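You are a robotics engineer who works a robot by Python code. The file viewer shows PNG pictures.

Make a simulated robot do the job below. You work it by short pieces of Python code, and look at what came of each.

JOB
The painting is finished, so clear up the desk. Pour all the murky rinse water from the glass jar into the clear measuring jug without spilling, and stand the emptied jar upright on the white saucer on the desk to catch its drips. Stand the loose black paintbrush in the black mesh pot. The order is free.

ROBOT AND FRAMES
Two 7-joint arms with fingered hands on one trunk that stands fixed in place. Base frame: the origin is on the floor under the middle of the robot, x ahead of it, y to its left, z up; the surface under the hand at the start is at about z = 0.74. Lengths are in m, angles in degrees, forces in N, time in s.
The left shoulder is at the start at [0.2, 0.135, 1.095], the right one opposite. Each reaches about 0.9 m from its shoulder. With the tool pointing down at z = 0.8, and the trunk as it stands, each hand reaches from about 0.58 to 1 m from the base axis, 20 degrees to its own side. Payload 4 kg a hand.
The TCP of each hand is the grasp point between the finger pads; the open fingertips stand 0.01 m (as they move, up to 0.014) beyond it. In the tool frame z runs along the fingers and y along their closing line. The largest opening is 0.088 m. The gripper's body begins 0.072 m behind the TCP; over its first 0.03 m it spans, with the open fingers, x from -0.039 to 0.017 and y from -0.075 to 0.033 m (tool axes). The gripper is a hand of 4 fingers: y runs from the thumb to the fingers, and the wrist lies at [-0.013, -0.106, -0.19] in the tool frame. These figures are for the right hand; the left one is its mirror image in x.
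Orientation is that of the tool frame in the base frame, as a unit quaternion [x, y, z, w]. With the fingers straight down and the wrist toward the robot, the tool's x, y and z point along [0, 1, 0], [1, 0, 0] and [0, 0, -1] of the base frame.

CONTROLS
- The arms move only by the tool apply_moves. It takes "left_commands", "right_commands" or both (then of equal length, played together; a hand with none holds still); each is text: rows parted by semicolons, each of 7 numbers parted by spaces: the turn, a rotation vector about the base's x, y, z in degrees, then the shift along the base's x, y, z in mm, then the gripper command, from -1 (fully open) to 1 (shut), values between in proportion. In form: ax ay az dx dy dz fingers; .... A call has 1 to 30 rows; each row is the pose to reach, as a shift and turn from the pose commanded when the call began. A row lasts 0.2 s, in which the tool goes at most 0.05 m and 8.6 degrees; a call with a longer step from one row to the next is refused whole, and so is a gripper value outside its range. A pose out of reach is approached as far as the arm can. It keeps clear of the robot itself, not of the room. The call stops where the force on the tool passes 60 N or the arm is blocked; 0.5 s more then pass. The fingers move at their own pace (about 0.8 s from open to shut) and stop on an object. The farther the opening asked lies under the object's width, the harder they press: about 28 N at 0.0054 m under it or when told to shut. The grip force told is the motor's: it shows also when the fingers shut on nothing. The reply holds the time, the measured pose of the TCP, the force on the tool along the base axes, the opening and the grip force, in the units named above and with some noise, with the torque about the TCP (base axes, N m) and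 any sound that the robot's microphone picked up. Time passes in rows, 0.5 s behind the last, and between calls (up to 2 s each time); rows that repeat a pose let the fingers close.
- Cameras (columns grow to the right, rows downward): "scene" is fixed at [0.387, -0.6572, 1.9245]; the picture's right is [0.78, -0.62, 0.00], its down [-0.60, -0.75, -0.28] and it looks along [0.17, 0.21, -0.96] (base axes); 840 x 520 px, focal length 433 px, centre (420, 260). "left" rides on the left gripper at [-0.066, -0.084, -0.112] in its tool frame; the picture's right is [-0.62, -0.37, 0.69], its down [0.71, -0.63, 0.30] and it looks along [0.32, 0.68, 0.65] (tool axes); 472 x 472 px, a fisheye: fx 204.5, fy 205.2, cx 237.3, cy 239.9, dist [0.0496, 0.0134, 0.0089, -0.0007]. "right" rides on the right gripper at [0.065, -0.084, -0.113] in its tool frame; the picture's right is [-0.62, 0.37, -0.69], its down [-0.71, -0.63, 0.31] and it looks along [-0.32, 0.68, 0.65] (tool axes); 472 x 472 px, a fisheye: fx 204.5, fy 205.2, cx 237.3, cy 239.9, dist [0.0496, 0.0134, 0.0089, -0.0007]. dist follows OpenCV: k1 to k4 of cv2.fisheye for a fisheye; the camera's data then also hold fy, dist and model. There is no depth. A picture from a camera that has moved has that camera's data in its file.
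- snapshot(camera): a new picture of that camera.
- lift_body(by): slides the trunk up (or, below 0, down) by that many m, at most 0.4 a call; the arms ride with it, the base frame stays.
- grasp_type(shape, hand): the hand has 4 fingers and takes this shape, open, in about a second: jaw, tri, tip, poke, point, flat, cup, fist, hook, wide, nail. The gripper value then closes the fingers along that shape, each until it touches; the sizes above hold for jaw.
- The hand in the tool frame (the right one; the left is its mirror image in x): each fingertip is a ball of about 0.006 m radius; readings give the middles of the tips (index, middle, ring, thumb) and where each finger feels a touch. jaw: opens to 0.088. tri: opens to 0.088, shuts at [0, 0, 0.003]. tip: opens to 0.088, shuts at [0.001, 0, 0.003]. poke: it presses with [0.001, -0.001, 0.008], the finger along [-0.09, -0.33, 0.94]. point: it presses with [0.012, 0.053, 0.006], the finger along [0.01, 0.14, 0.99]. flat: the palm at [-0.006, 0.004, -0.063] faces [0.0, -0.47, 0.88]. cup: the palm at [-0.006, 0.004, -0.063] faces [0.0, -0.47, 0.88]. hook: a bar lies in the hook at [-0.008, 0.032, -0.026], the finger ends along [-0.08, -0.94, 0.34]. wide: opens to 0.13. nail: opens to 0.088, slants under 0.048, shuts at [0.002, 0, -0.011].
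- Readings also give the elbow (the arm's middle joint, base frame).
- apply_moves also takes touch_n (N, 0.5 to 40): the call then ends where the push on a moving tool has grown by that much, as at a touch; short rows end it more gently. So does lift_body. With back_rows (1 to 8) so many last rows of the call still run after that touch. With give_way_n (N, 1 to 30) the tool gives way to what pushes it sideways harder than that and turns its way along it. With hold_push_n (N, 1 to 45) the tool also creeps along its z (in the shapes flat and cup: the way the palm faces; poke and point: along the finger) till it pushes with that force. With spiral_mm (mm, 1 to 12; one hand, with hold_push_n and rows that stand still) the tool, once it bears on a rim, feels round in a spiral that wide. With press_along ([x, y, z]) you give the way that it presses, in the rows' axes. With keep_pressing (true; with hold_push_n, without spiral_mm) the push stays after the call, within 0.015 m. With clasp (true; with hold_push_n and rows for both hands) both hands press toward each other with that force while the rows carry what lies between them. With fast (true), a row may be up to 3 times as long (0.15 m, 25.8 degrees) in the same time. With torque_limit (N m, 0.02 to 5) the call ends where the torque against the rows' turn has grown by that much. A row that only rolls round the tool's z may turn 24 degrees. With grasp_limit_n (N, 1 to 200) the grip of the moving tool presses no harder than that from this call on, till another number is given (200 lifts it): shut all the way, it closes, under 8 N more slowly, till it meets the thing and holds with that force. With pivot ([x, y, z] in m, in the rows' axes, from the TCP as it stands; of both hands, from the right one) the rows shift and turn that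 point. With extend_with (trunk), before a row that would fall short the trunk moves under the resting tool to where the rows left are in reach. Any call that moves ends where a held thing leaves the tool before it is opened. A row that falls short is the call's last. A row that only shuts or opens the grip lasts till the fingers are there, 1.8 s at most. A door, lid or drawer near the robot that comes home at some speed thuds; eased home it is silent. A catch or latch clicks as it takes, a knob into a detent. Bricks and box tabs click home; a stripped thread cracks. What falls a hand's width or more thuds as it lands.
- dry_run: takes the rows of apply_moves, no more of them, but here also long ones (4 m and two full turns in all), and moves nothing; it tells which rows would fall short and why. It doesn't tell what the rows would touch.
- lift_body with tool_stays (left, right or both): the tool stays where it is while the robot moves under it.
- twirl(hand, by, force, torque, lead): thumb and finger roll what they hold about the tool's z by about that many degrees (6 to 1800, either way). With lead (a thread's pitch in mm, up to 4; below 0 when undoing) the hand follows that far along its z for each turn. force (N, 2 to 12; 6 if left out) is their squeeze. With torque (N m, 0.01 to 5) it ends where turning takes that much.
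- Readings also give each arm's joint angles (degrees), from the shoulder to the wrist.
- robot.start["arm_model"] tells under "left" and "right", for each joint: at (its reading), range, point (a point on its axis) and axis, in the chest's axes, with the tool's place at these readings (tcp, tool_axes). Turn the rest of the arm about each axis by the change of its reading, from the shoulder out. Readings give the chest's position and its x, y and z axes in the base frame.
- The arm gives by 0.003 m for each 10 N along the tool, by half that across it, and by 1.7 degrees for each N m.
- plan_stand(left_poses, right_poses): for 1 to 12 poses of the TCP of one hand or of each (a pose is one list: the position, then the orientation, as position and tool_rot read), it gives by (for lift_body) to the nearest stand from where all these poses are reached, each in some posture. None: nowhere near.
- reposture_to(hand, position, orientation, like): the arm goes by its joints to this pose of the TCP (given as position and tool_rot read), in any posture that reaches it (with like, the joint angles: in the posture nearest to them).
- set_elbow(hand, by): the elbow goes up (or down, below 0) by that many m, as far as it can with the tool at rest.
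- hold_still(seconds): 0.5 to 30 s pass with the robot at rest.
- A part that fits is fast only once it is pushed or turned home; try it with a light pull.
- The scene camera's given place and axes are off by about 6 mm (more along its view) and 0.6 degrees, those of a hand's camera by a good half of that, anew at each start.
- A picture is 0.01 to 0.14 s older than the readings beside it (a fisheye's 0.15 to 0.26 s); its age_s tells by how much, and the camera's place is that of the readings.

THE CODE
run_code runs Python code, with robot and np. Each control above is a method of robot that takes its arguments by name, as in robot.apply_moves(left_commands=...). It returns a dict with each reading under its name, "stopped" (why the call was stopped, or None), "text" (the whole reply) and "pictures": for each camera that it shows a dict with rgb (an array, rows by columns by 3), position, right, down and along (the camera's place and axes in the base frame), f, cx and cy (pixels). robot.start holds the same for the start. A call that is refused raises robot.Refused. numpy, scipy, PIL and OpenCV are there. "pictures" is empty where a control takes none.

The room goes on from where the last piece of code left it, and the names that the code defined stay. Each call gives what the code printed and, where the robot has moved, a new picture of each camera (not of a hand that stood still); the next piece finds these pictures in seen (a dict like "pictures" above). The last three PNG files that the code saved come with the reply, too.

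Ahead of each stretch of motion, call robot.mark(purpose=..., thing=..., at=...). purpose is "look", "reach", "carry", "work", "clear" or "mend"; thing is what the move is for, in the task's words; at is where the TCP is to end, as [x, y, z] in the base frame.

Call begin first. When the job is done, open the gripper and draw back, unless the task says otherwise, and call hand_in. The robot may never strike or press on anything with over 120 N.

Request:
begin()

```text
The code runs in /workdir/runs/start0.
t: 0.0
left_position: [0.5953, -0.1089, 1.2495]
left_tool_rot: [0.708, 0.707, -0.001, 0.0]
left_wrist_force: [1.1, 1.1, -0.3]
left_moment: [0.0, -0.03, -0.01]
left_opening: 0.0876
left_finger_force: 0.1
left_shape: jaw
left_fingertips: [[-0.0047, 0.0484, 0.0025], [0.0089, 0.0494, 0.0029], [0.0235, 0.0495, -0.0002], [0.0003, -0.0498, 0.0014]]
left_joint angles: [-34.9, 1.9, 3.9, 97.2, -28.0, 53.8, 50.0]
left_elbow: [0.2406, 0.1036, 1.4525]
right_position: [0.4409, -0.4906, 1.2289]
right_tool_rot: [0.707, 0.707, -0.001, 0.0]
right_wrist_force: [0.4, -1.1, 0.4]
right_moment: [-0.02, 0.03, 0.03]
right_opening: 0.0879
right_finger_force: 0.0
right_shape: jaw
right_fingertips: [[0.0046, 0.0491, 0.0008], [-0.0085, 0.0496, 0.0023], [-0.0238, 0.0494, -0.0002], [0.0002, -0.0508, 0.0011]]
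right_joint angles: [74.6, 5.5, 5.1, 96.4, 36.9, 68.2, -80.7]
right_elbow: [0.2239, -0.2052, 1.4509]
trunk travel left (down, up): [-0.55, 0.22]
chest position: [0.201, -0.0013, 1.095]
chest axes: [[1.0, 0.0002, -0.0011], [-0.0002, 1.0, 0.0004], [0.0011, -0.0004, 1.0]]
at 0 s; pictures: scene, right, left
```

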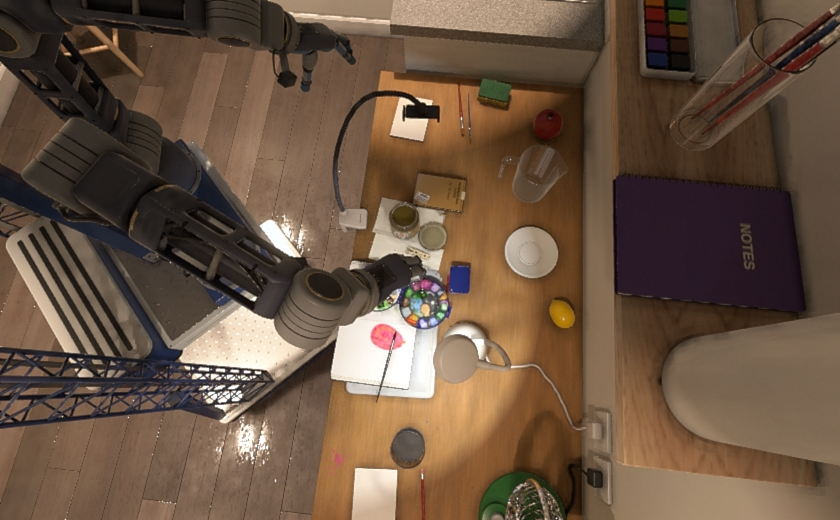

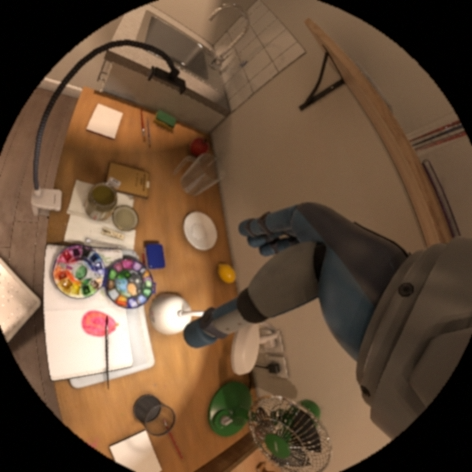

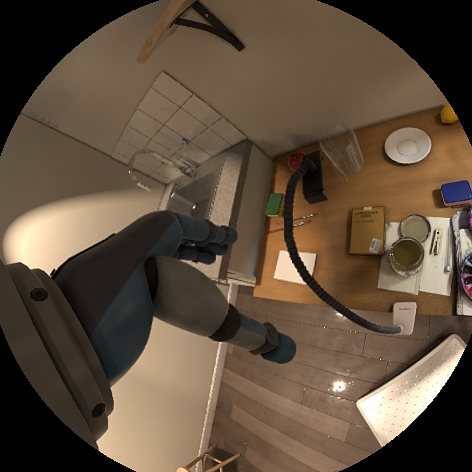

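```python
import numpy as np, cv2, json
from PIL import Image
s=robot.start
print(s.keys())
for k,p in s['pictures'].items():
    print(k,{kk:(vv if kk!='rgb' else vv.shape) for kk,vv in p.items()})
print(json.dumps(s['arm_model'],default=lambda o:np.array(o).tolist()))
def crop(p,x0,y0,x1,y1,sc,name,grid=None):
    rgb=p['rgb'] if isinstance(p,dict) else p
    im=np.array(rgb)[y0:y1,x0:x1].astype(np.uint8)
    im=cv2.resize(im,None,fx=sc,fy=sc,interpolation=cv2.INTER_CUBIC)
    if grid:
        for x in range((x0//grid+1)*grid,x1,grid):
            X=int((x-x0+0.5)*sc); cv2.line(im,(X,0),(X,8),(0,255,255),1); cv2.putText(im,str(x),(X-12,20),0,0.4,(0,255,255),1)
        for y in range((y0//grid+1)*grid,y1,grid):
            Y=int((y-y0+0.5)*sc); cv2.line(im,(0,Y),(8,Y),(0,255,255),1); cv2.putText(im,str(y),(10,Y+4),0,0.4,(0,255,255),1)
    Image.fromarray(im).save(name)
P0=s['pictures']
crop(P0['scene'],320,60,620,300,4,'a.png',20)
crop(P0['scene'],300,260,620,520,4,'b.png',20)
crop(P0['right'],20,70,340,472,3,'c.png',20)
```

```text
dict_keys(['stopped', 'text', 't', 'left_position', 'left_tool_rot', 'left_wrist_force', 'left_moment', 'left_opening', 'left_finger_force', 'left_shape', 'left_fingertips', 'left_joint angles', 'left_elbow', 'right_position', 'right_tool_rot', 'right_wrist_force', 'right_moment', 'right_opening', 'right_finger_force', 'right_shape', 'right_fingertips', 'right_joint angles', 'right_elbow', 'trunk travel left (down, up)', 'chest position', 'chest axes', 'pictures', 'arm_model'])
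scene {'position': array([ 0.387 , -0.6572,  1.9245]), 'right': array([ 0.7807, -0.6249,  0.    ]), 'down': array([-0.6007, -0.7505, -0.2754]), 'along': array([ 0.1721,  0.215 , -0.9613]), 'f': 433.3, 'cx': 420.0, 'cy': 260.0, 'age_s': 0.084, 'rgb': (520, 840, 3)}
right {'position': array([ 0.3569, -0.4242,  1.3431]), 'right': array([ 0.3699, -0.6207,  0.6913]), 'down': array([-0.6311, -0.7139, -0.3033]), 'along': array([ 0.6818, -0.3241, -0.6559]), 'f': 204.5, 'cx': 237.3, 'cy': 239.9, 'fy': 205.2, 'dist': array([ 0.0496,  0.0134,  0.0089, -0.0007]), 'model': 'fisheye', 'age_s': 0.181, 'rgb': (472, 472, 3)}
left {'position': array([ 0.5123, -0.175 ,  1.3612]), 'right': array([-0.3697, -0.6205, -0.6916]), 'down': array([-0.63  ,  0.7145, -0.3044]), 'along': array([ 0.683 ,  0.3231, -0.655 ]), 'f': 204.5, 'cx': 237.3, 'cy': 239.9, 'fy': 205.2, 'dist': array([ 0.0496,  0.0134,  0.0089, -0.0007]), 'model': 'fisheye', 'age_s': 0.249, 'rgb': (472, 472, 3)}
{"left": {"at": [-34.86, 1.89, 3.89, 97.24, -27.95, 53.85, 49.97], "range": [[-124.0, 124.0], [-84.0, 118.0], [-147.0, 147.0], [2.0, 147.0], [-164.0, 164.0], [-115.0, 115.0], [-172.0, 172.0]], "point": [[-0.001, 0.1354, -0.1496], [-0.0012, 0.1354, 0.0004], [0.0016, 0.1334, 0.1085], [0.037, 0.1056, 0.3595], [0.1203, 0.0388, 0.3799], [0.2877, -0.0956, 0.3457], [0.3299, -0.0956, 0.2898]], "axis": [[-0.0011, 0.0004, 1.0], [0.5716, 0.8205, 0.0003], [-0.026, 0.0185, -0.9995], [0.6259, 0.7799, -0.0019], [-0.77, 0.6183, 0.1575], [0.611, 0.6434, 0.4612], [-0.6027, 0.0003, 0.798]], "slides": [false, false, false, false, false, false, false], "tcp": [0.3938, -0.1083, 0.156], "tool_axes": [[-0.0001, 1.0, -0.0004], [1.0, 0.0001, 0.0011], [0.0011, -0.0004, -1.0]]}, "right": {"at": [74.63, 5.49, 5.07, 96.44, 36.89, 68.21, -80.73], "range":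 [[-124.0, 124.0], [-84.0, 118.0], [-147.0, 147.0], [2.0, 147.0], [-164.0, 164.0], [-115.0, 115.0], [-172.0, 172.0]], "point": [[-0.001, -0.1346, -0.1495], [-0.0012, -0.1346, 0.0005], [0.0014, -0.1445, 0.1082], [0.0204, -0.2022, 0.3558], [0.0579, -0.3032, 0.371], [0.1325, -0.5024, 0.3263], [0.1747, -0.5024, 0.2704]], "axis": [[0.0011, -0.0004, -1.0], [0.9642, 0.265, 0.0009], [0.0243, -0.0919, 0.9955], [0.9371, 0.3489, 0.0093], [0.3432, -0.9165, -0.2057], [0.7875, 0.1614, 0.5949], [0.6028, -0.0002, -0.7979]], "slides": [false, false, false, false, false, false, false], "tcp": [0.2386, -0.4898, 0.1366], "tool_axes": [[-0.0002, 1.0, -0.0004], [1.0, 0.0002, 0.0012], [0.0012, -0.0004, -1.0]]}}
at 0 s; pictures: a.png, b.png, c.png
```

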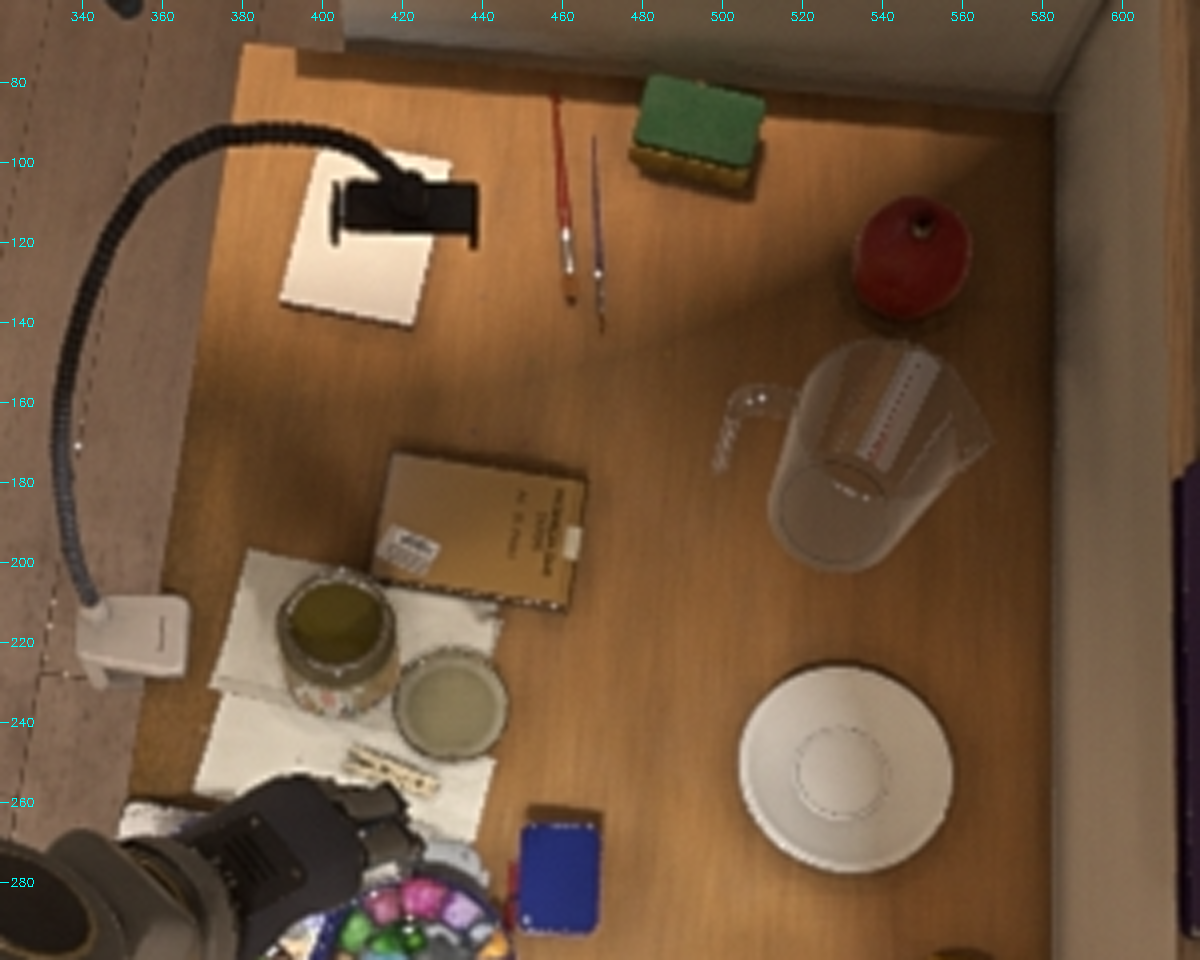

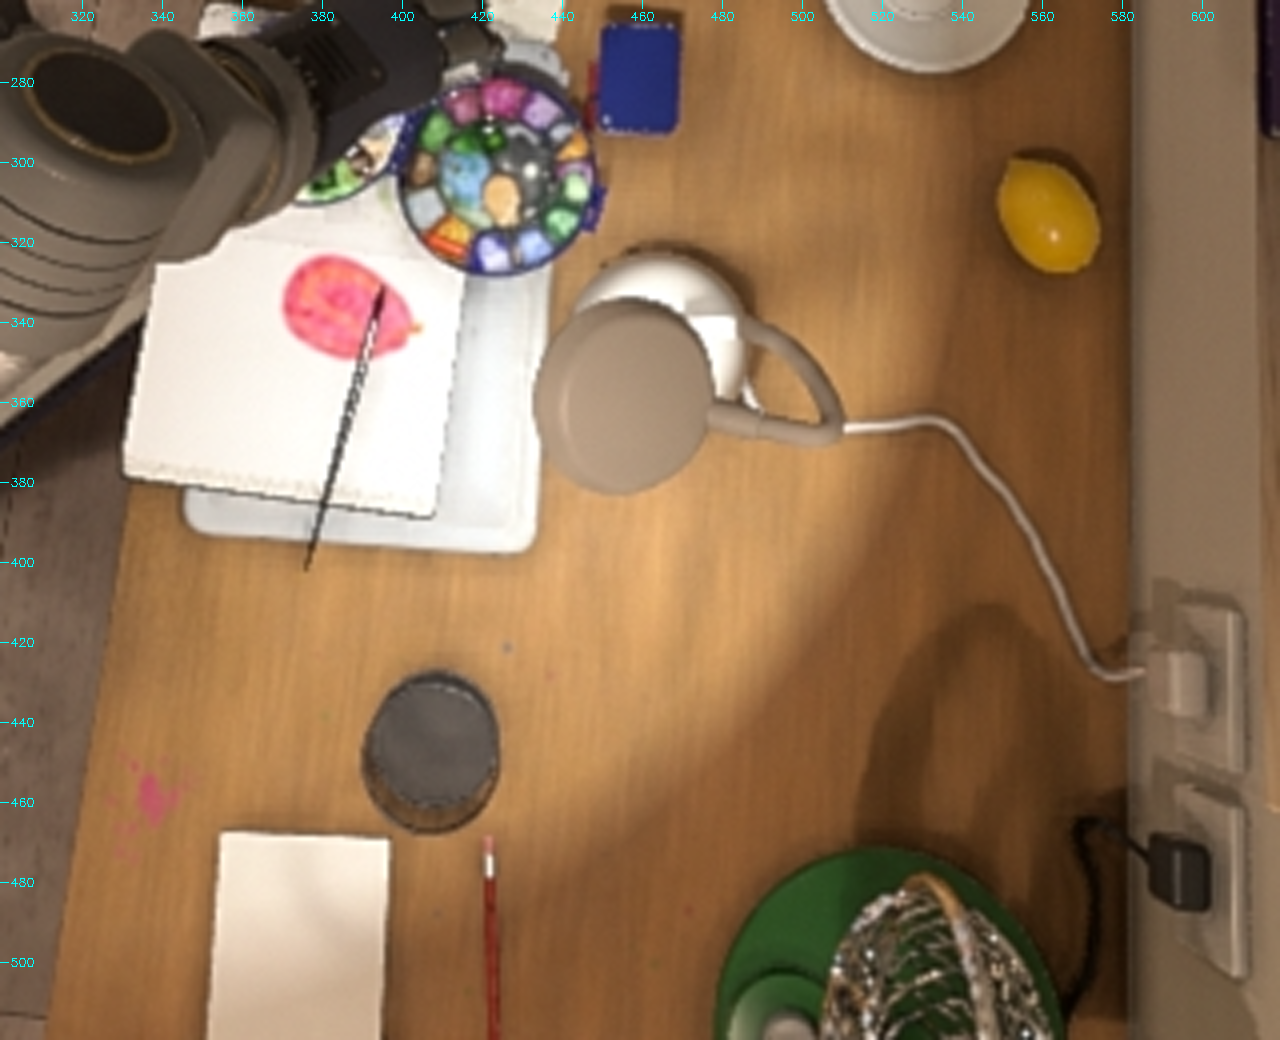

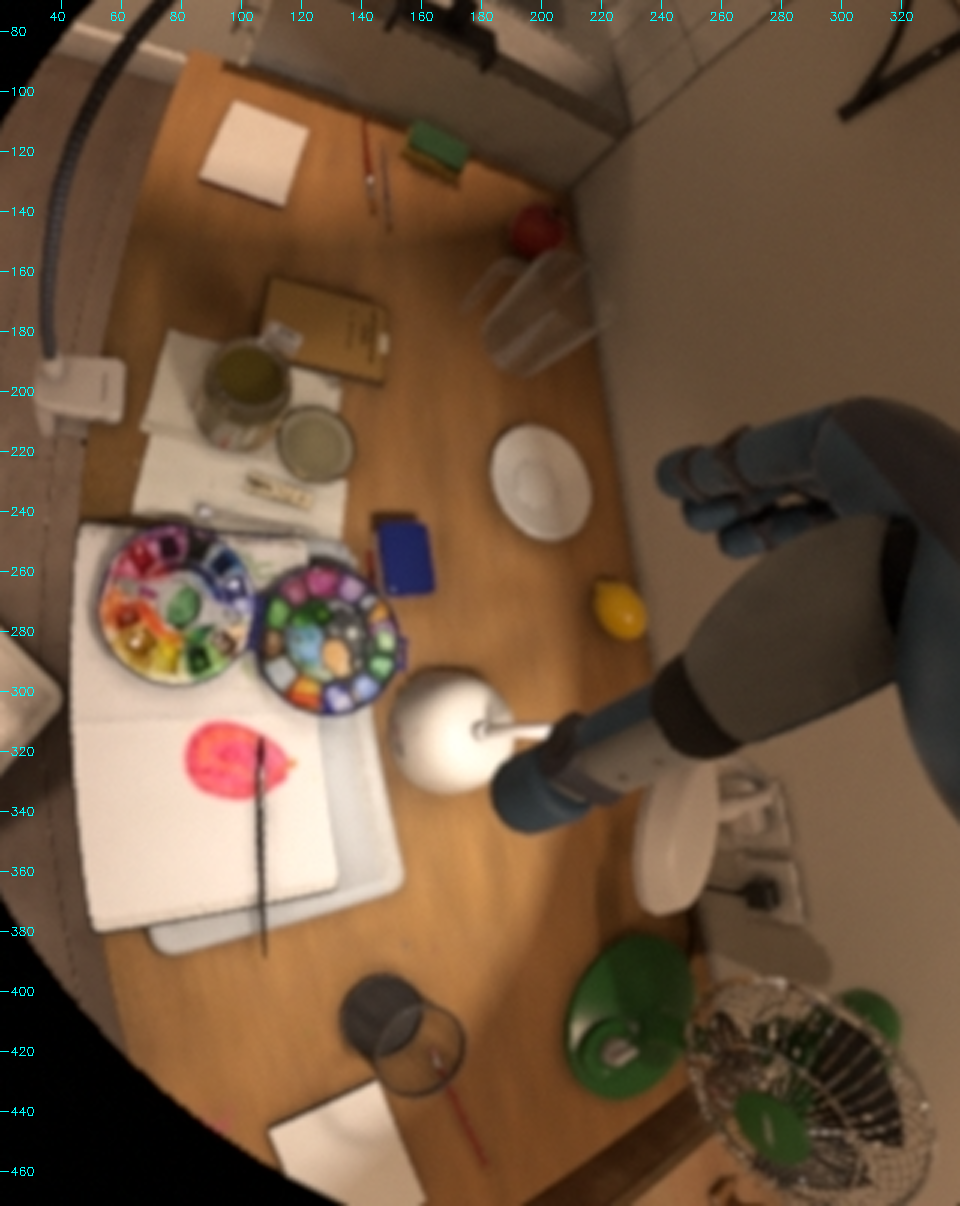

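```python
from scipy.spatial.transform import Rotation as Rot
from scipy.optimize import least_squares
np.set_printoptions(precision=4,suppress=True,linewidth=160)
def camR(p): return np.stack([p['right'],p['down'],p['along']],1)
def ray(p,u,v):
    if p.get('model')=='fisheye':
        x=(u-p['cx'])/p['f']; y=(v-p['cy'])/p['fy']; td=np.hypot(x,y); k=p['dist']; th=td
        for _ in range(20):
            f=th*(1+k[0]*th**2+k[1]*th**4+k[2]*th**6+k[3]*th**8)-td
            th-=f/(1+3*k[0]*th**2+5*k[1]*th**4+7*k[2]*th**6+9*k[3]*th**8)
        d=np.array([np.sin(th)*x/max(td,1e-9),np.sin(th)*y/max(td,1e-9),np.cos(th)])
    else:
        d=np.array([(u-p['cx'])/p['f'],(v-p['cy'])/p['f'],1.]); d/=np.linalg.norm(d)
    return camR(p)@d
def proj(p,X):
    X=np.atleast_2d(X); c=(X-p['position'])@camR(p)
    if p.get('model')=='fisheye':
        r=np.hypot(c[:,0],c[:,1]); th=np.arctan2(r,c[:,2]); k=p['dist']
        td=th*(1+k[0]*th**2+k[1]*th**4+k[2]*th**6+k[3]*th**8)
        return np.stack([p['cx']+p['f']*td*c[:,0]/np.maximum(r,1e-9),p['cy']+p['fy']*td*c[:,1]/np.maximum(r,1e-9)],1)
    return np.stack([p['cx']+p['f']*c[:,0]/c[:,2],p['cy']+p['f']*c[:,1]/c[:,2]],1)
def onz(p,u,v,z):
    d=ray(p,u,v); return p['position']+d*(z-p['position'][2])/d[2]
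def tri(obs):
    A=np.zeros((3,3));b=np.zeros(3)
    for p,u,v in obs:
        d=ray(p,u,v); M=np.eye(3)-np.outer(d,d); w=1
        A+=M; b+=M@p['position']
    X=np.linalg.solve(A,b)
    return X,[np.round(proj(p,X)[0]-[u,v],1).tolist() for p,u,v in obs]
crop(P0['left'],250,90,472,350,4,'a.png',20)
crop(P0['left'],300,100,400,200,10,'b.png',10)
crop(P0['left'],365,190,465,300,10,'c.png',10)
```

```text
at 0 s; pictures: a.png, b.png, c.png
```

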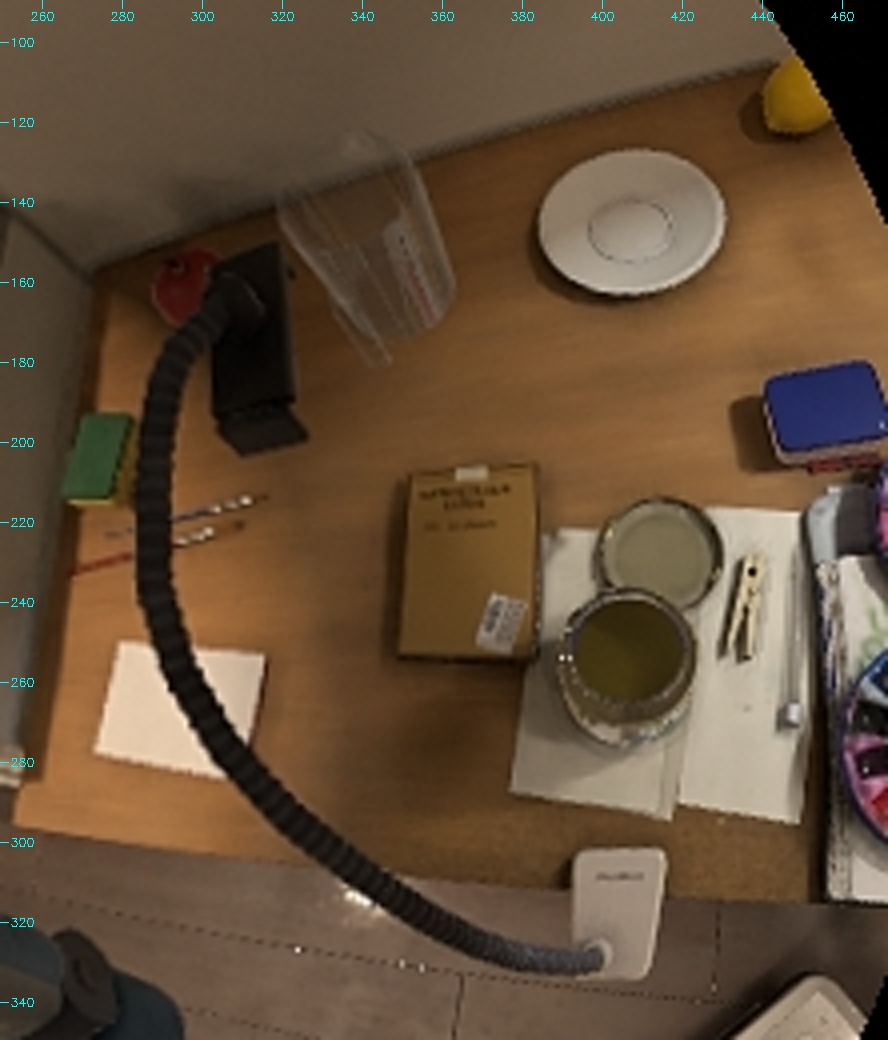

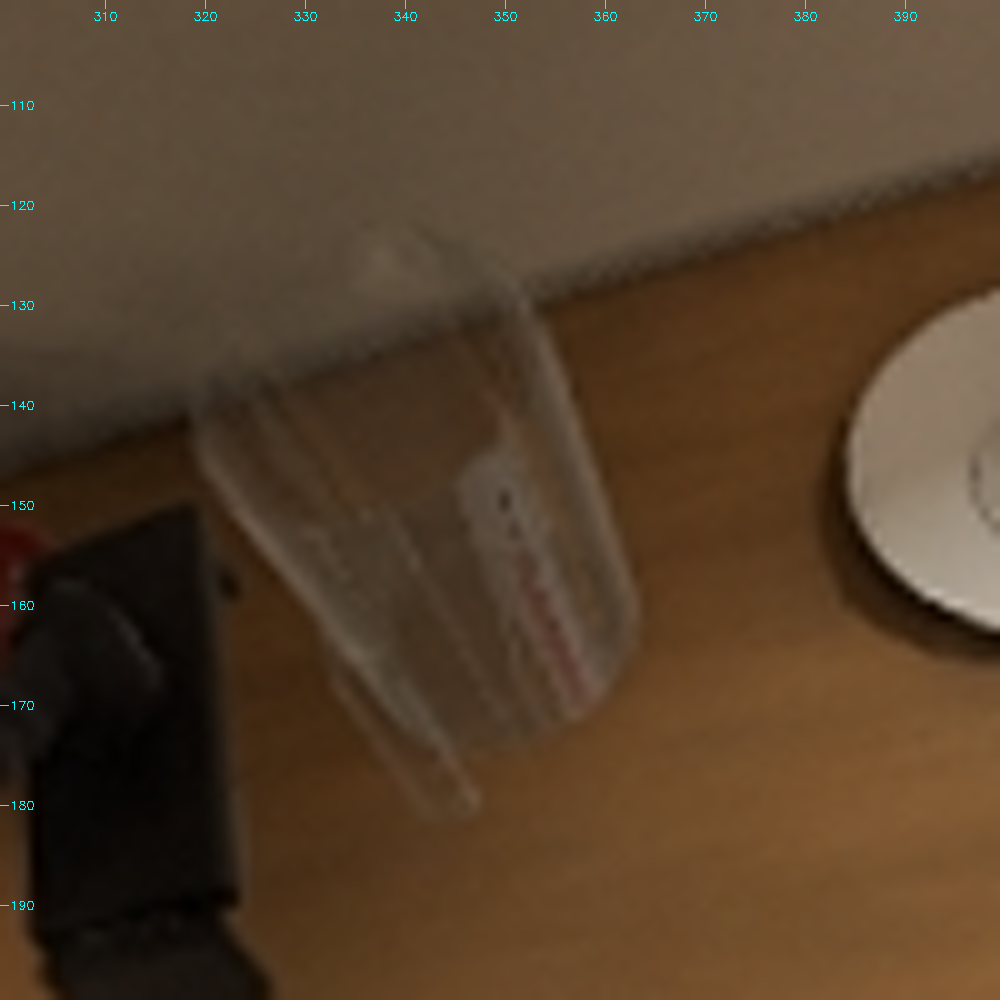

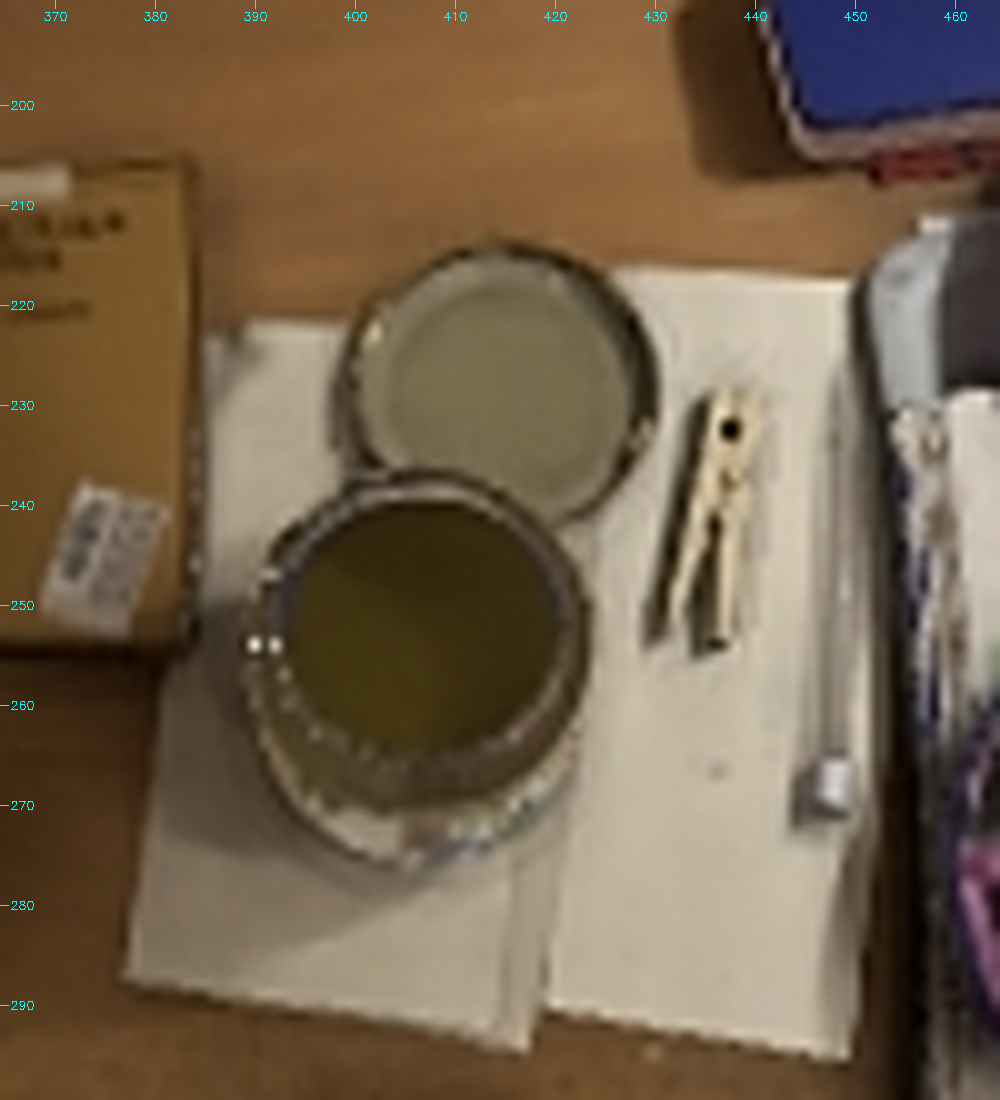

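```python
crop(P0['scene'],365,165,475,275,9,'a.png',10)
crop(P0['right'],55,155,165,265,9,'b.png',10)
crop(P0['scene'],485,100,595,290,6,'c.png',10)
```

```text
at 0 s; pictures: a.png, b.png, c.png
```

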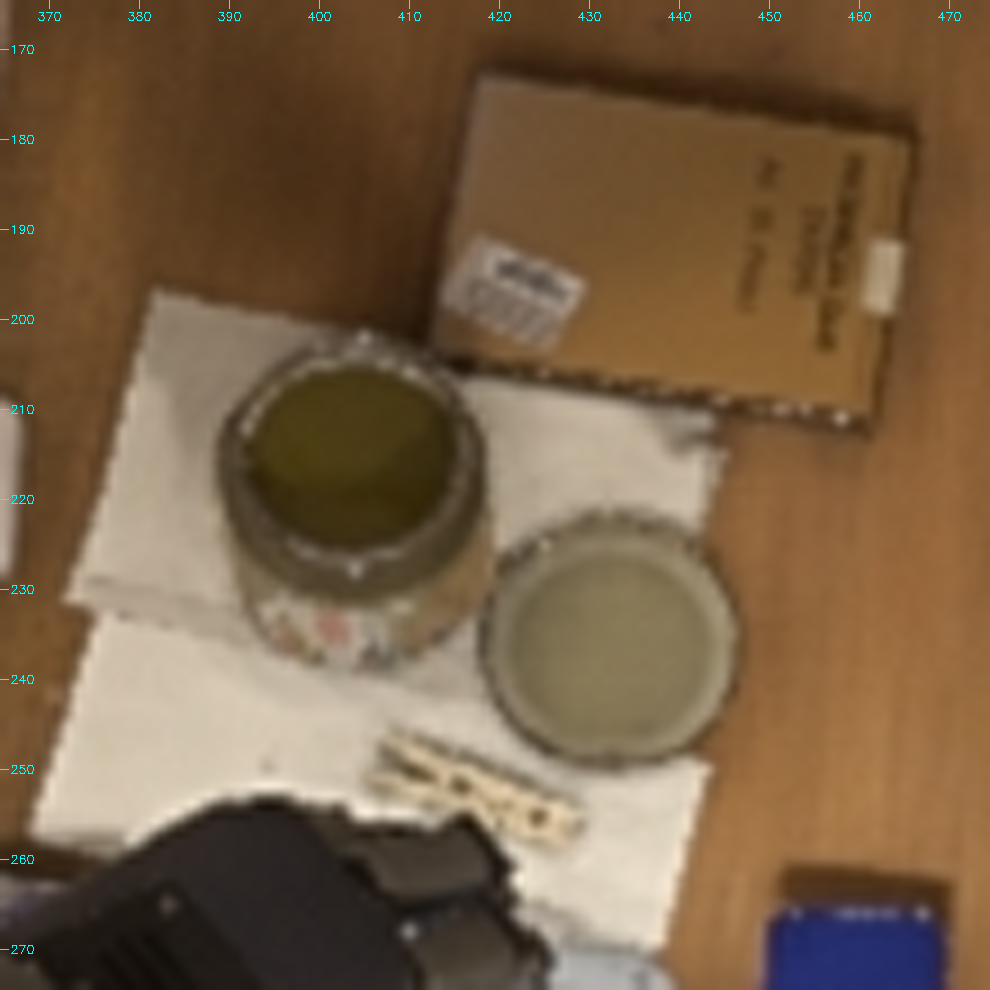

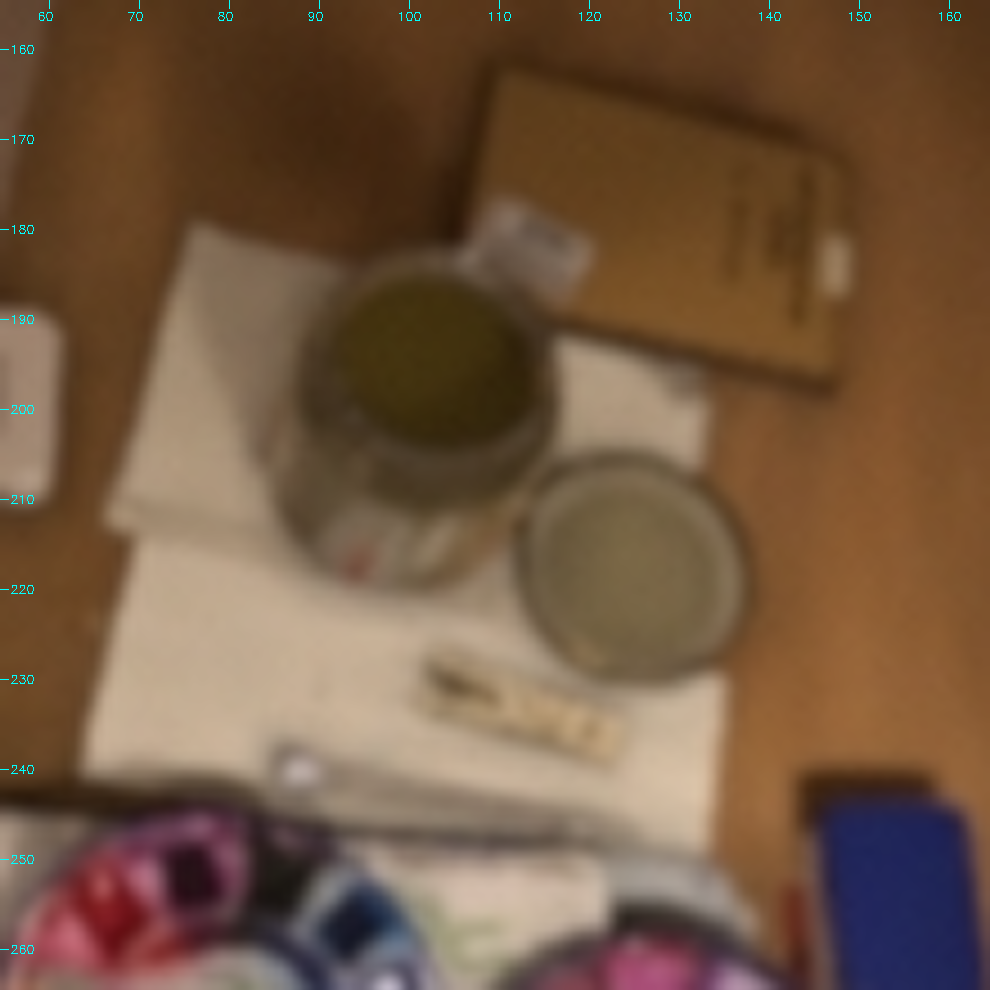

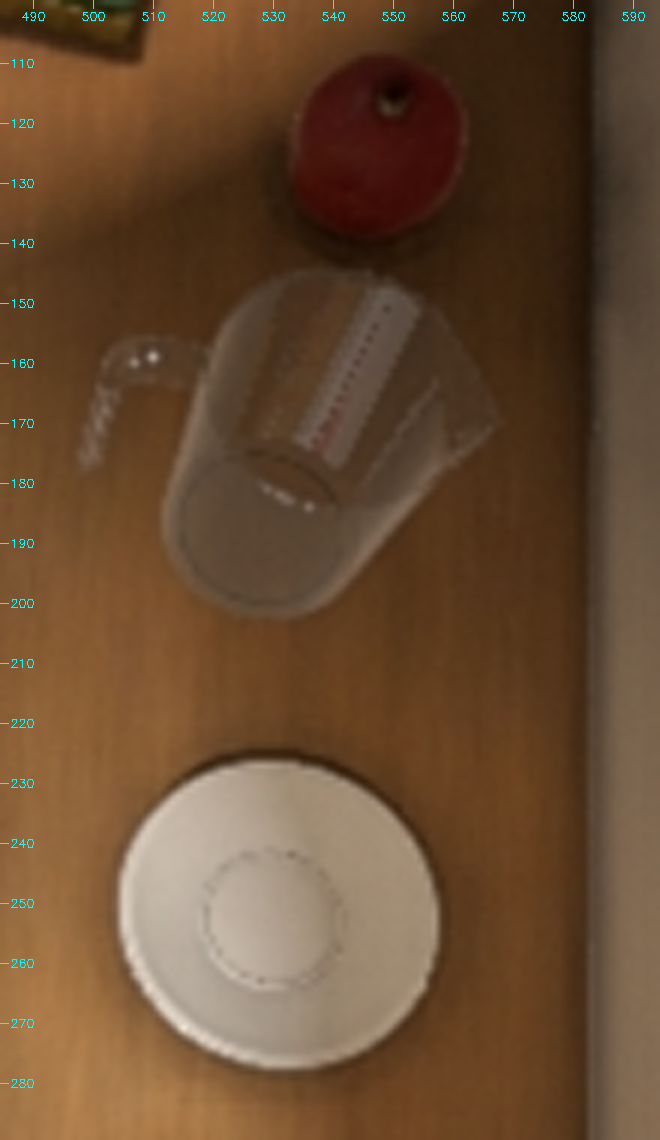

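```python
crop(P0['scene'],325,315,445,475,7,'a.png',10)
crop(P0['right'],40,300,200,450,7,'b.png',10)
crop(P0['right'],160,120,250,260,8,'c.png',10)
```

```text
at 0 s; pictures: a.png, b.png, c.png
```

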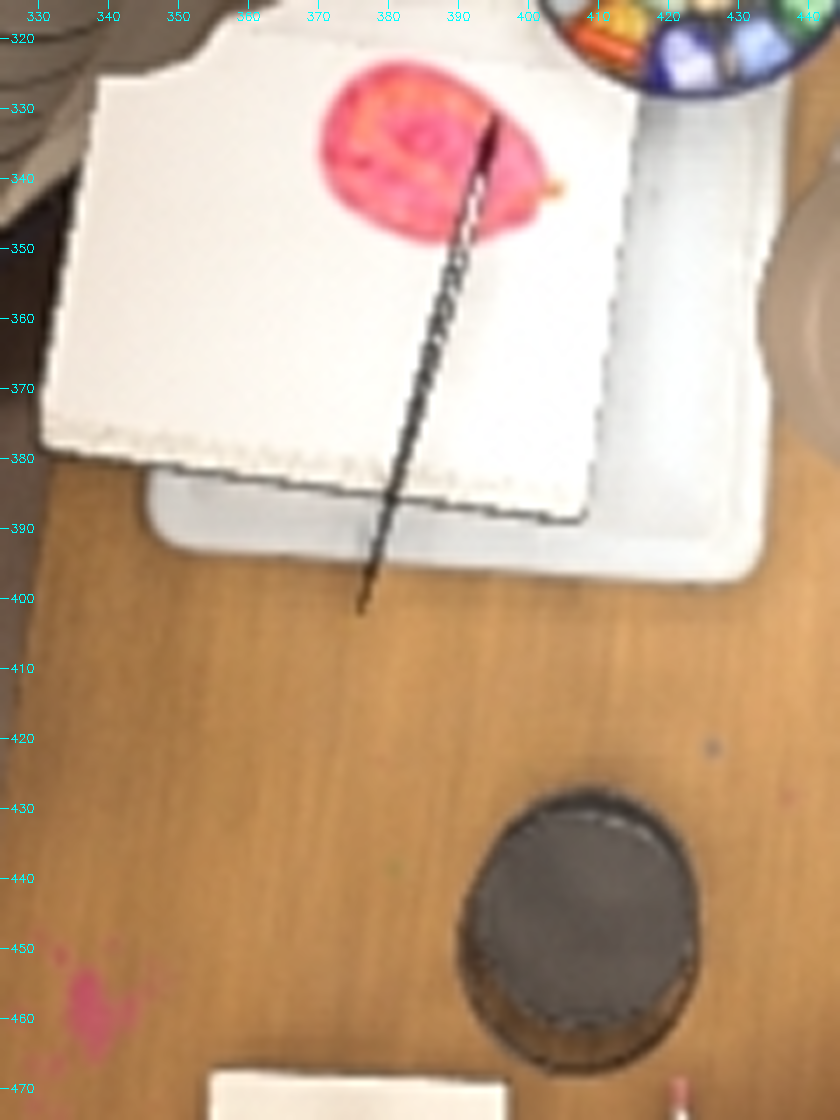

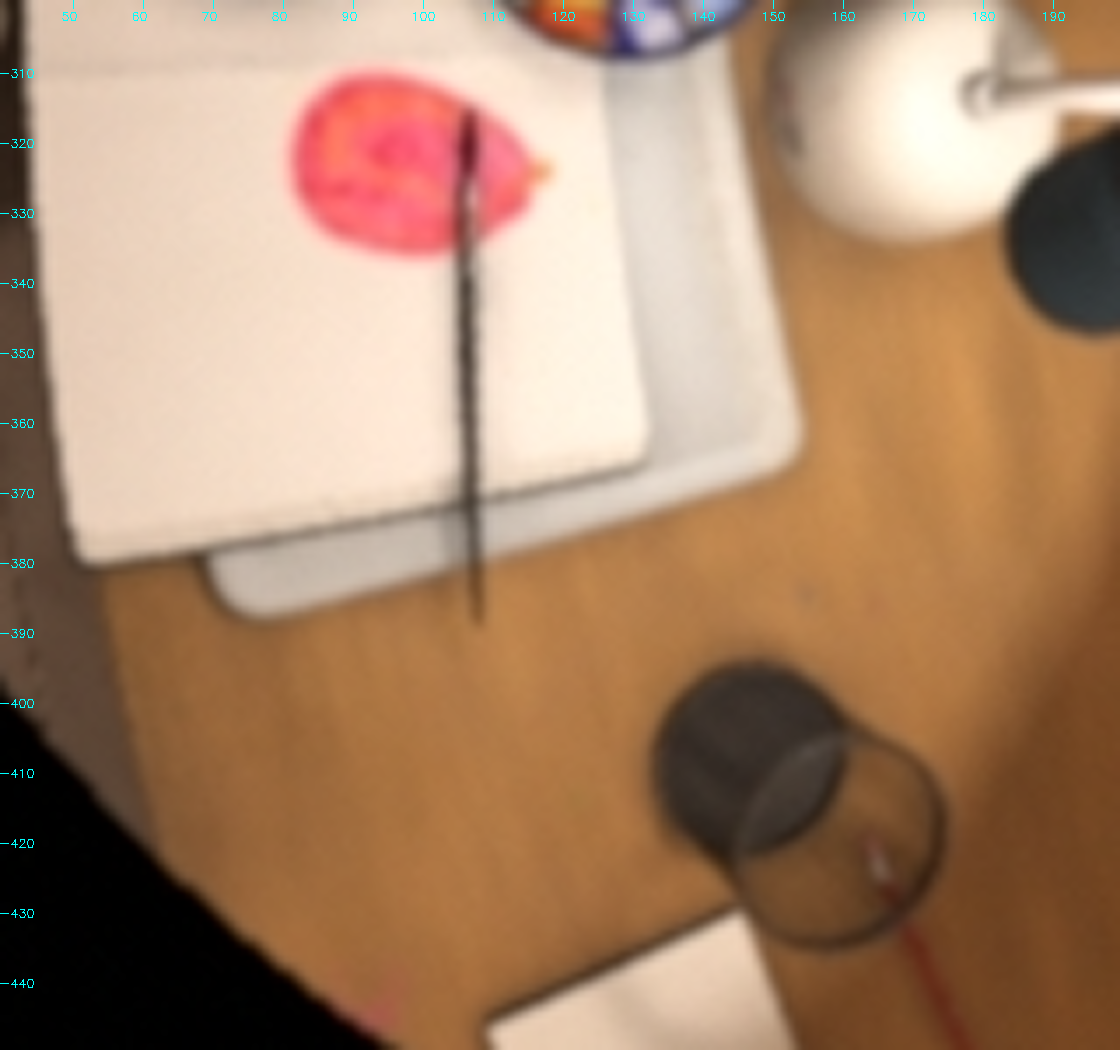

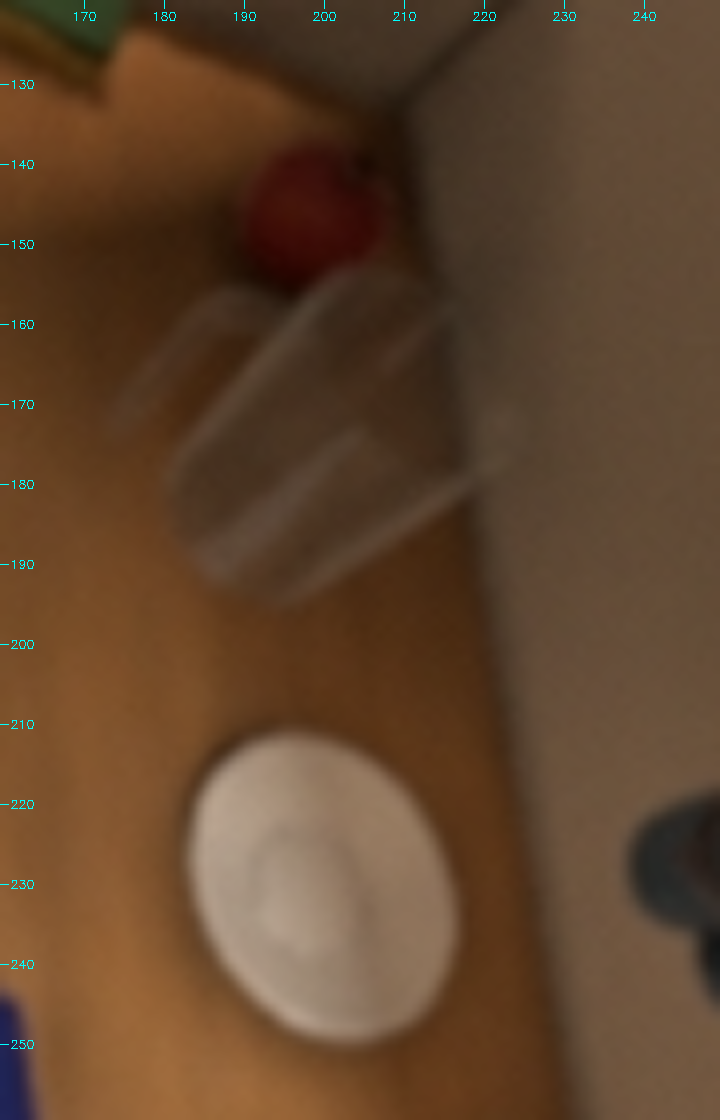

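```python
S,R_,L_=P0['scene'],P0['right'],P0['left']
pts={
'saucer_c':{'s':(530.0,252.5),'r':(197.7,231.2),'l':(406.8,146.8)},
'lid_c':{'s':(432,235.5),'r':(124.7,217.7),'l':(414.5,228.6)},
'tissue1':{'s':(381.5,196.5),'r':(76,179),'l':(376.8,287.3)},
'tissue2':{'s':(371.7,231.3),'r':(66.2,212.5),'l':(417.3,294.5)},
'tissue3':{'s':(367.8,257.2),'r':(63.3,240.5),'l':(449.3,295.3)},
'label':{'s':(421.3,196.7),'r':(112.8,182.3),'l':(374.8,245.3)},
'tab':{'s':(462.5,195.3),'r':(147.2,184.2),'l':(367.3,207.5)},
'boxc':{'s':(461,211.5),'r':(147,196.7),'l':(383.5,205.7)},
'pad1':{'s':(389,135),'r':(86,128.2),'l':(272.7,277.3)},
'pad2':{'s':(422.5,140.5),'r':(114.3,138),'l':(315.5,252.5)},
'pegdot':{'s':(424.3,255.3),'l':(437.4,232.3),'r':(120,235.8)},
'knot':{'s':(403.7,341.5),'r':(116.7,324)},
'bluedot':{'s':(426.3,421.3),'r':(154.8,384.3)},
'bk1':{'s':(330.3,378.3),'r':(50.7,380)},
'bk2':{'s':(408,389),'r':(132,365.5)},
'pad3':{'s':(354.3,467.5),'r':(108.5,445.7)},
'pad4':{'s':(396.7,469.3),'r':(145.7,429.5)},
'brush_tip':{'s':(395.3,330.8),'r':(106.5,315)},
'brush_end':{'s':(375.9,402.3),'r':(107.8,389)},
'pot_base':{'s':(408.3,445.5),'r':(146.5,408)},
'pot_rim':{'s':(407.3,449),'r':(159,419.5)},
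'jar_mouth':{'s':(404,214.8),'r':(102.5,194),'l':(406.6,251.6)},
'pom':{'s':(547.6,123.6),'r':(198.6,146.7)},
'lemon':{'s':(561.3,313),'r':(226,272.5)},
}
C0={'s':S,'r':R_,'l':L_}
for k,o in pts.items():
    print(k,*tri([(C0[c],*uv) for c,uv in o.items()]))
def pert(p,d):
    q=dict(p); Rm=Rot.from_rotvec(np.radians(d[:3])).as_matrix()
    q['position']=p['position']+d[3:]/1000
    for a in('right','down','along'): q[a]=Rm@p[a]
    return q
names=list(pts)
X0=np.array([tri([(C0[c],*uv) for c,uv in pts[k].items()])[0] for k in names])
def res(x):
    cs={c:pert(C0[c],x[6*i:6*i+6]) for i,c in enumerate('srl')}
    X=x[18:].reshape(-1,3); r=[]
    for k,Xi in zip(names,X):
        for c,uv in pts[k].items(): r+=list((proj(cs[c],Xi)[0]-uv)/0.5)
    r+=list(x[0:3]/0.4)+list(x[3:6]/4)+list(x[6:9]/0.25)+list(x[9:12]/2.5)+list(x[12:15]/0.25)+list(x[15:18]/2.5)
    for k in ['bluedot']: r.append((X[names.index(k)][2]-X[names.index('tissue1')][2]+0.001)/0.001)
    for k in ['tissue2','tissue3']: r.append((X[names.index(k)][2]-X[names.index('tissue1')][2])/0.001)
    return np.array(r)
sol=least_squares(res,np.r_[np.zeros(18),X0.ravel()],loss='soft_l1',x_scale='jac')
print(sol.x[:18].reshape(3,6),sol.cost)
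for k,X in zip(names,sol.x[18:].reshape(-1,3)): print(k,X)
C1={c:pert(C0[c],sol.x[6*i:6*i+6]) for i,c in enumerate('srl')}
```

```text
saucer_c [ 0.8498 -0.5671  0.7416] [[-3.1, 0.5], [1.9, 1.7], [-2.7, 0.0]]
lid_c [ 0.6623 -0.3532  0.7479] [[-3.3, 0.3], [1.4, 1.7], [-2.5, -1.6]]
tissue1 [ 0.6222 -0.1661  0.7537] [[-3.5, -0.4], [1.2, 1.8], [-1.5, -2.2]]
tissue2 [ 0.5354 -0.2323  0.749 ] [[-3.7, -0.6], [1.3, 1.9], [-1.5, -2.6]]
tissue3 [ 0.479  -0.288   0.7495] [[-4.0, -0.3], [1.7, 1.6], [-1.8, -2.7]]
label [ 0.7121 -0.2412  0.7541] [[-3.4, 0.1], [1.7, 1.8], [-2.1, -1.3]]
tab [ 0.8119 -0.3132  0.7518] [[-2.8, -0.1], [1.5, 1.9], [-2.0, -0.6]]
boxc [ 0.7757 -0.3486  0.7514] [[-3.0, -0.3], [1.6, 2.2], [-2.2, -0.7]]
pad1 [0.816  0.0299 0.7316] [[1.1, -15.9], [3.9, -6.8], [21.1, 5.0]]
pad2 [ 0.836  -0.0963  0.7503] [[-2.5, -0.5], [0.9, 1.7], [-1.2, -1.0]]
pegdot [ 0.6081 -0.3852  0.7498] [[-3.4, -0.1], [-2.5, -1.8], [1.4, 1.9]]
knot [ 0.4205 -0.5413  0.7127] [[-0.5, 0.6], [0.3, -0.7]]
bluedot [ 0.3379 -0.7409  0.713 ] [[-1.0, 0.9], [0.6, -1.0]]
bk1 [ 0.2023 -0.4919  0.7189] [[-2.5, 0.6], [2.4, -1.4]]
bk2 [ 0.3507 -0.647   0.7154] [[-1.0, 0.9], [0.6, -1.0]]
pad3 [ 0.1252 -0.7095  0.7253] [[-2.2, 0.7], [1.6, -1.5]]
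pad4 [ 0.208  -0.7807  0.7291] [[-1.5, 0.8], [0.9, -1.2]]
brush_tip [ 0.4212 -0.5032  0.7107] [[-0.3, 0.4], [0.2, -0.4]]
brush_end [ 0.2636 -0.6199  0.7343] [[-1.8, 1.0], [1.3, -1.5]]
pot_base [ 0.2637 -0.7571  0.7124] [[-1.4, 0.9], [0.8, -1.2]]
pot_rim [ 0.266  -0.7534  0.8102] [[-1.8, 1.1], [1.0, -1.6]]
jar_mouth [ 0.6212 -0.2762  0.8246] [[-4.3, -0.2], [2.1, 2.4], [-2.6, -2.2]]
pom [ 1.1761 -0.2952  0.7598] [[-0.9, -1.7], [0.4, 1.2]]
lemon [ 0.8083 -0.7519  0.742 ] [[0.1, -0.7], [-0.0, 0.5]]
[[ 0.4869  0.3379 -0.0506 -2.8918  2.2526 -1.0538]
 [-0.1298  0.0529 -0.0934 -1.3299 -1.4056  2.6026]
 [ 0.0425 -0.0555  0.4505  3.8062  0.4664 -1.6984]] 96.99255692934834
saucer_c [ 0.843  -0.5605  0.7508]
lid_c [ 0.6581 -0.3494  0.7561]
tissue1 [ 0.6202 -0.1622  0.7547]
tissue2 [ 0.5329 -0.2295  0.7547]
tissue3 [ 0.477  -0.285   0.7546]
label [ 0.707  -0.2386  0.7628]
tab [ 0.8051 -0.3097  0.7616]
boxc [ 0.7697 -0.3448  0.7606]
pad1 [ 0.7628 -0.0162  0.762 ]
pad2 [ 0.8282 -0.0957  0.761 ]
pegdot [ 0.6048 -0.3812  0.7571]
knot [ 0.4111 -0.5343  0.7701]
bluedot [ 0.3332 -0.7254  0.7537]
bk1 [ 0.2043 -0.4878  0.76  ]
bk2 [ 0.3456 -0.6351  0.7599]
pad3 [ 0.1272 -0.6981  0.7549]
pad4 [ 0.2076 -0.7661  0.7608]
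brush_tip [ 0.4115 -0.4988  0.7742]
brush_end [ 0.2626 -0.6099  0.7743]
pot_base [ 0.2617 -0.7423  0.7481]
pot_rim [ 0.2639 -0.7398  0.8387]
jar_mouth [ 0.6171 -0.273   0.8318]
pom [ 1.1474 -0.298   0.7831]
lemon [ 0.7839 -0.738   0.7757]
at 0 s; pictures: none, as the robot has not moved
```

```python
pts['pad1']={'s':(431.7,99.5),'r':(122,112),'l':(278.7,249.6)}
del pts['pom'],pts['lemon']
names=list(pts)
X0=np.array([tri([(C0[c],*uv) for c,uv in pts[k].items()])[0] for k in names])
sol=least_squares(res,np.r_[np.zeros(18),X0.ravel()],loss='soft_l1',x_scale='jac')
print(sol.x[:18].reshape(3,6),sol.cost)
C1={c:pert(C0[c],sol.x[6*i:6*i+6]) for i,c in enumerate('srl')}
for k,X in zip(names,sol.x[18:].reshape(-1,3)): print(k,X,[np.round(proj(C1[c],X)[0]-uv,1).tolist() for c,uv in pts[k].items()])
def topview(p,z,xr,yr,res_,name,marks=None):
    # picture: up = +x, left = +y
    xs=np.arange(xr[1],xr[0],-res_); ys=np.arange(yr[1],yr[0],-res_)
    XX,YY=np.meshgrid(xs,ys,indexing='ij')
    uv=proj(p,np.stack([XX.ravel(),YY.ravel(),np.full(XX.size,z)],1)).reshape(*XX.shape,2).astype(np.float32)
    im=cv2.remap(np.array(p['rgb']).astype(np.uint8),uv[...,0],uv[...,1],cv2.INTER_CUBIC)
    step=0.1 if xr[1]-xr[0]>0.45 else 0.02
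    for x in np.arange(np.ceil(xr[0]/step)*step,xr[1],step):
        Y=int(round((xr[1]-x)/res_)); cv2.putText(im,'%.2f'%x,(2,Y+4),0,0.4,(0,255,255),1)
        for y in np.arange(np.ceil(yr[0]/step)*step,yr[1],step):
            X=int(round((yr[1]-y)/res_)); cv2.drawMarker(im,(X,Y),(0,255,255),0,5,1); cv2.putText(im,'%.2f'%y,(X-18,12),0,0.4,(0,255,255),1)
    if name: Image.fromarray(im).save(name)
    return im
topview(C1['s'],0.745,(-0.1,1.3),(-1.1,0.3),0.0012,'a.png');
```

```text
[[ 0.4533  0.3537 -0.0065 -2.5735  2.3913 -1.152 ]
 [-0.1525  0.0371 -0.0767 -1.5381 -1.5396  2.2173]
 [ 0.0693 -0.0472  0.2774  4.2543  0.5201 -1.4074]] 11.02191837438938
saucer_c [ 0.8423 -0.5607  0.7515] [[-0.1, 0.1], [0.5, 0.0], [-0.1, 0.2]]
lid_c [ 0.658  -0.3497  0.7557] [[0.0, 0.3], [-0.2, -0.2], [-0.1, -0.1]]
tissue1 [ 0.6204 -0.1622  0.7533] [[0.3, 0.2], [-0.3, 0.3], [-0.6, 0.0]]
tissue2 [ 0.533  -0.2294  0.7532] [[0.0, -0.2], [-0.3, 0.0], [0.1, -0.2]]
tissue3 [ 0.477  -0.285   0.7532] [[-0.1, 0.1], [0.0, -0.3], [0.1, -0.1]]
label [ 0.707  -0.2389  0.7625] [[-0.2, 0.3], [0.3, -0.1], [-0.2, 0.0]]
tab [ 0.8046 -0.3101  0.762 ] [[0.0, -0.1], [0.1, -0.0], [0.1, 0.1]]
boxc [ 0.7693 -0.3451  0.7608] [[0.0, -0.3], [0.2, 0.2], [0.1, 0.1]]
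pad1 [ 0.9386 -0.003   0.7653] [[0.0, -0.1], [0.1, -0.0], [0.1, 0.1]]
pad2 [ 0.8278 -0.0964  0.7616] [[0.3, -0.0], [-0.3, -0.2], [0.2, 0.0]]
pegdot [ 0.6047 -0.3815  0.7565] [[0.1, -0.0], [0.1, -0.1], [-0.3, -0.0]]
knot [ 0.4111 -0.5348  0.7694] [[-0.0, 0.0], [0.0, -0.0]]
bluedot [ 0.3332 -0.7262  0.7523] [[0.0, -0.1], [0.1, 0.1]]
bk1 [ 0.204  -0.4883  0.7586] [[-0.2, 0.0], [0.1, -0.1]]
bk2 [ 0.3456 -0.6357  0.759 ] [[0.0, -0.0], [-0.0, 0.0]]
pad3 [ 0.1269 -0.6988  0.7538] [[0.1, -0.0], [-0.1, 0.1]]
pad4 [ 0.2075 -0.7669  0.7599] [[0.2, -0.1], [-0.1, 0.2]]
brush_tip [ 0.4115 -0.4992  0.7734] [[0.1, -0.1], [-0.1, 0.2]]
brush_end [ 0.2625 -0.6105  0.7733] [[-0.1, 0.1], [0.1, -0.1]]
pot_base [ 0.2617 -0.743   0.7472] [[0.1, -0.0], [-0.1, 0.1]]
pot_rim [ 0.2639 -0.7405  0.838 ] [[-0.2, 0.1], [0.1, -0.2]]
jar_mouth [ 0.6173 -0.2732  0.8308] [[-1.0, -0.1], [0.4, 0.3], [-0.2, -0.1]]
at 0 s; pictures: a.png
```

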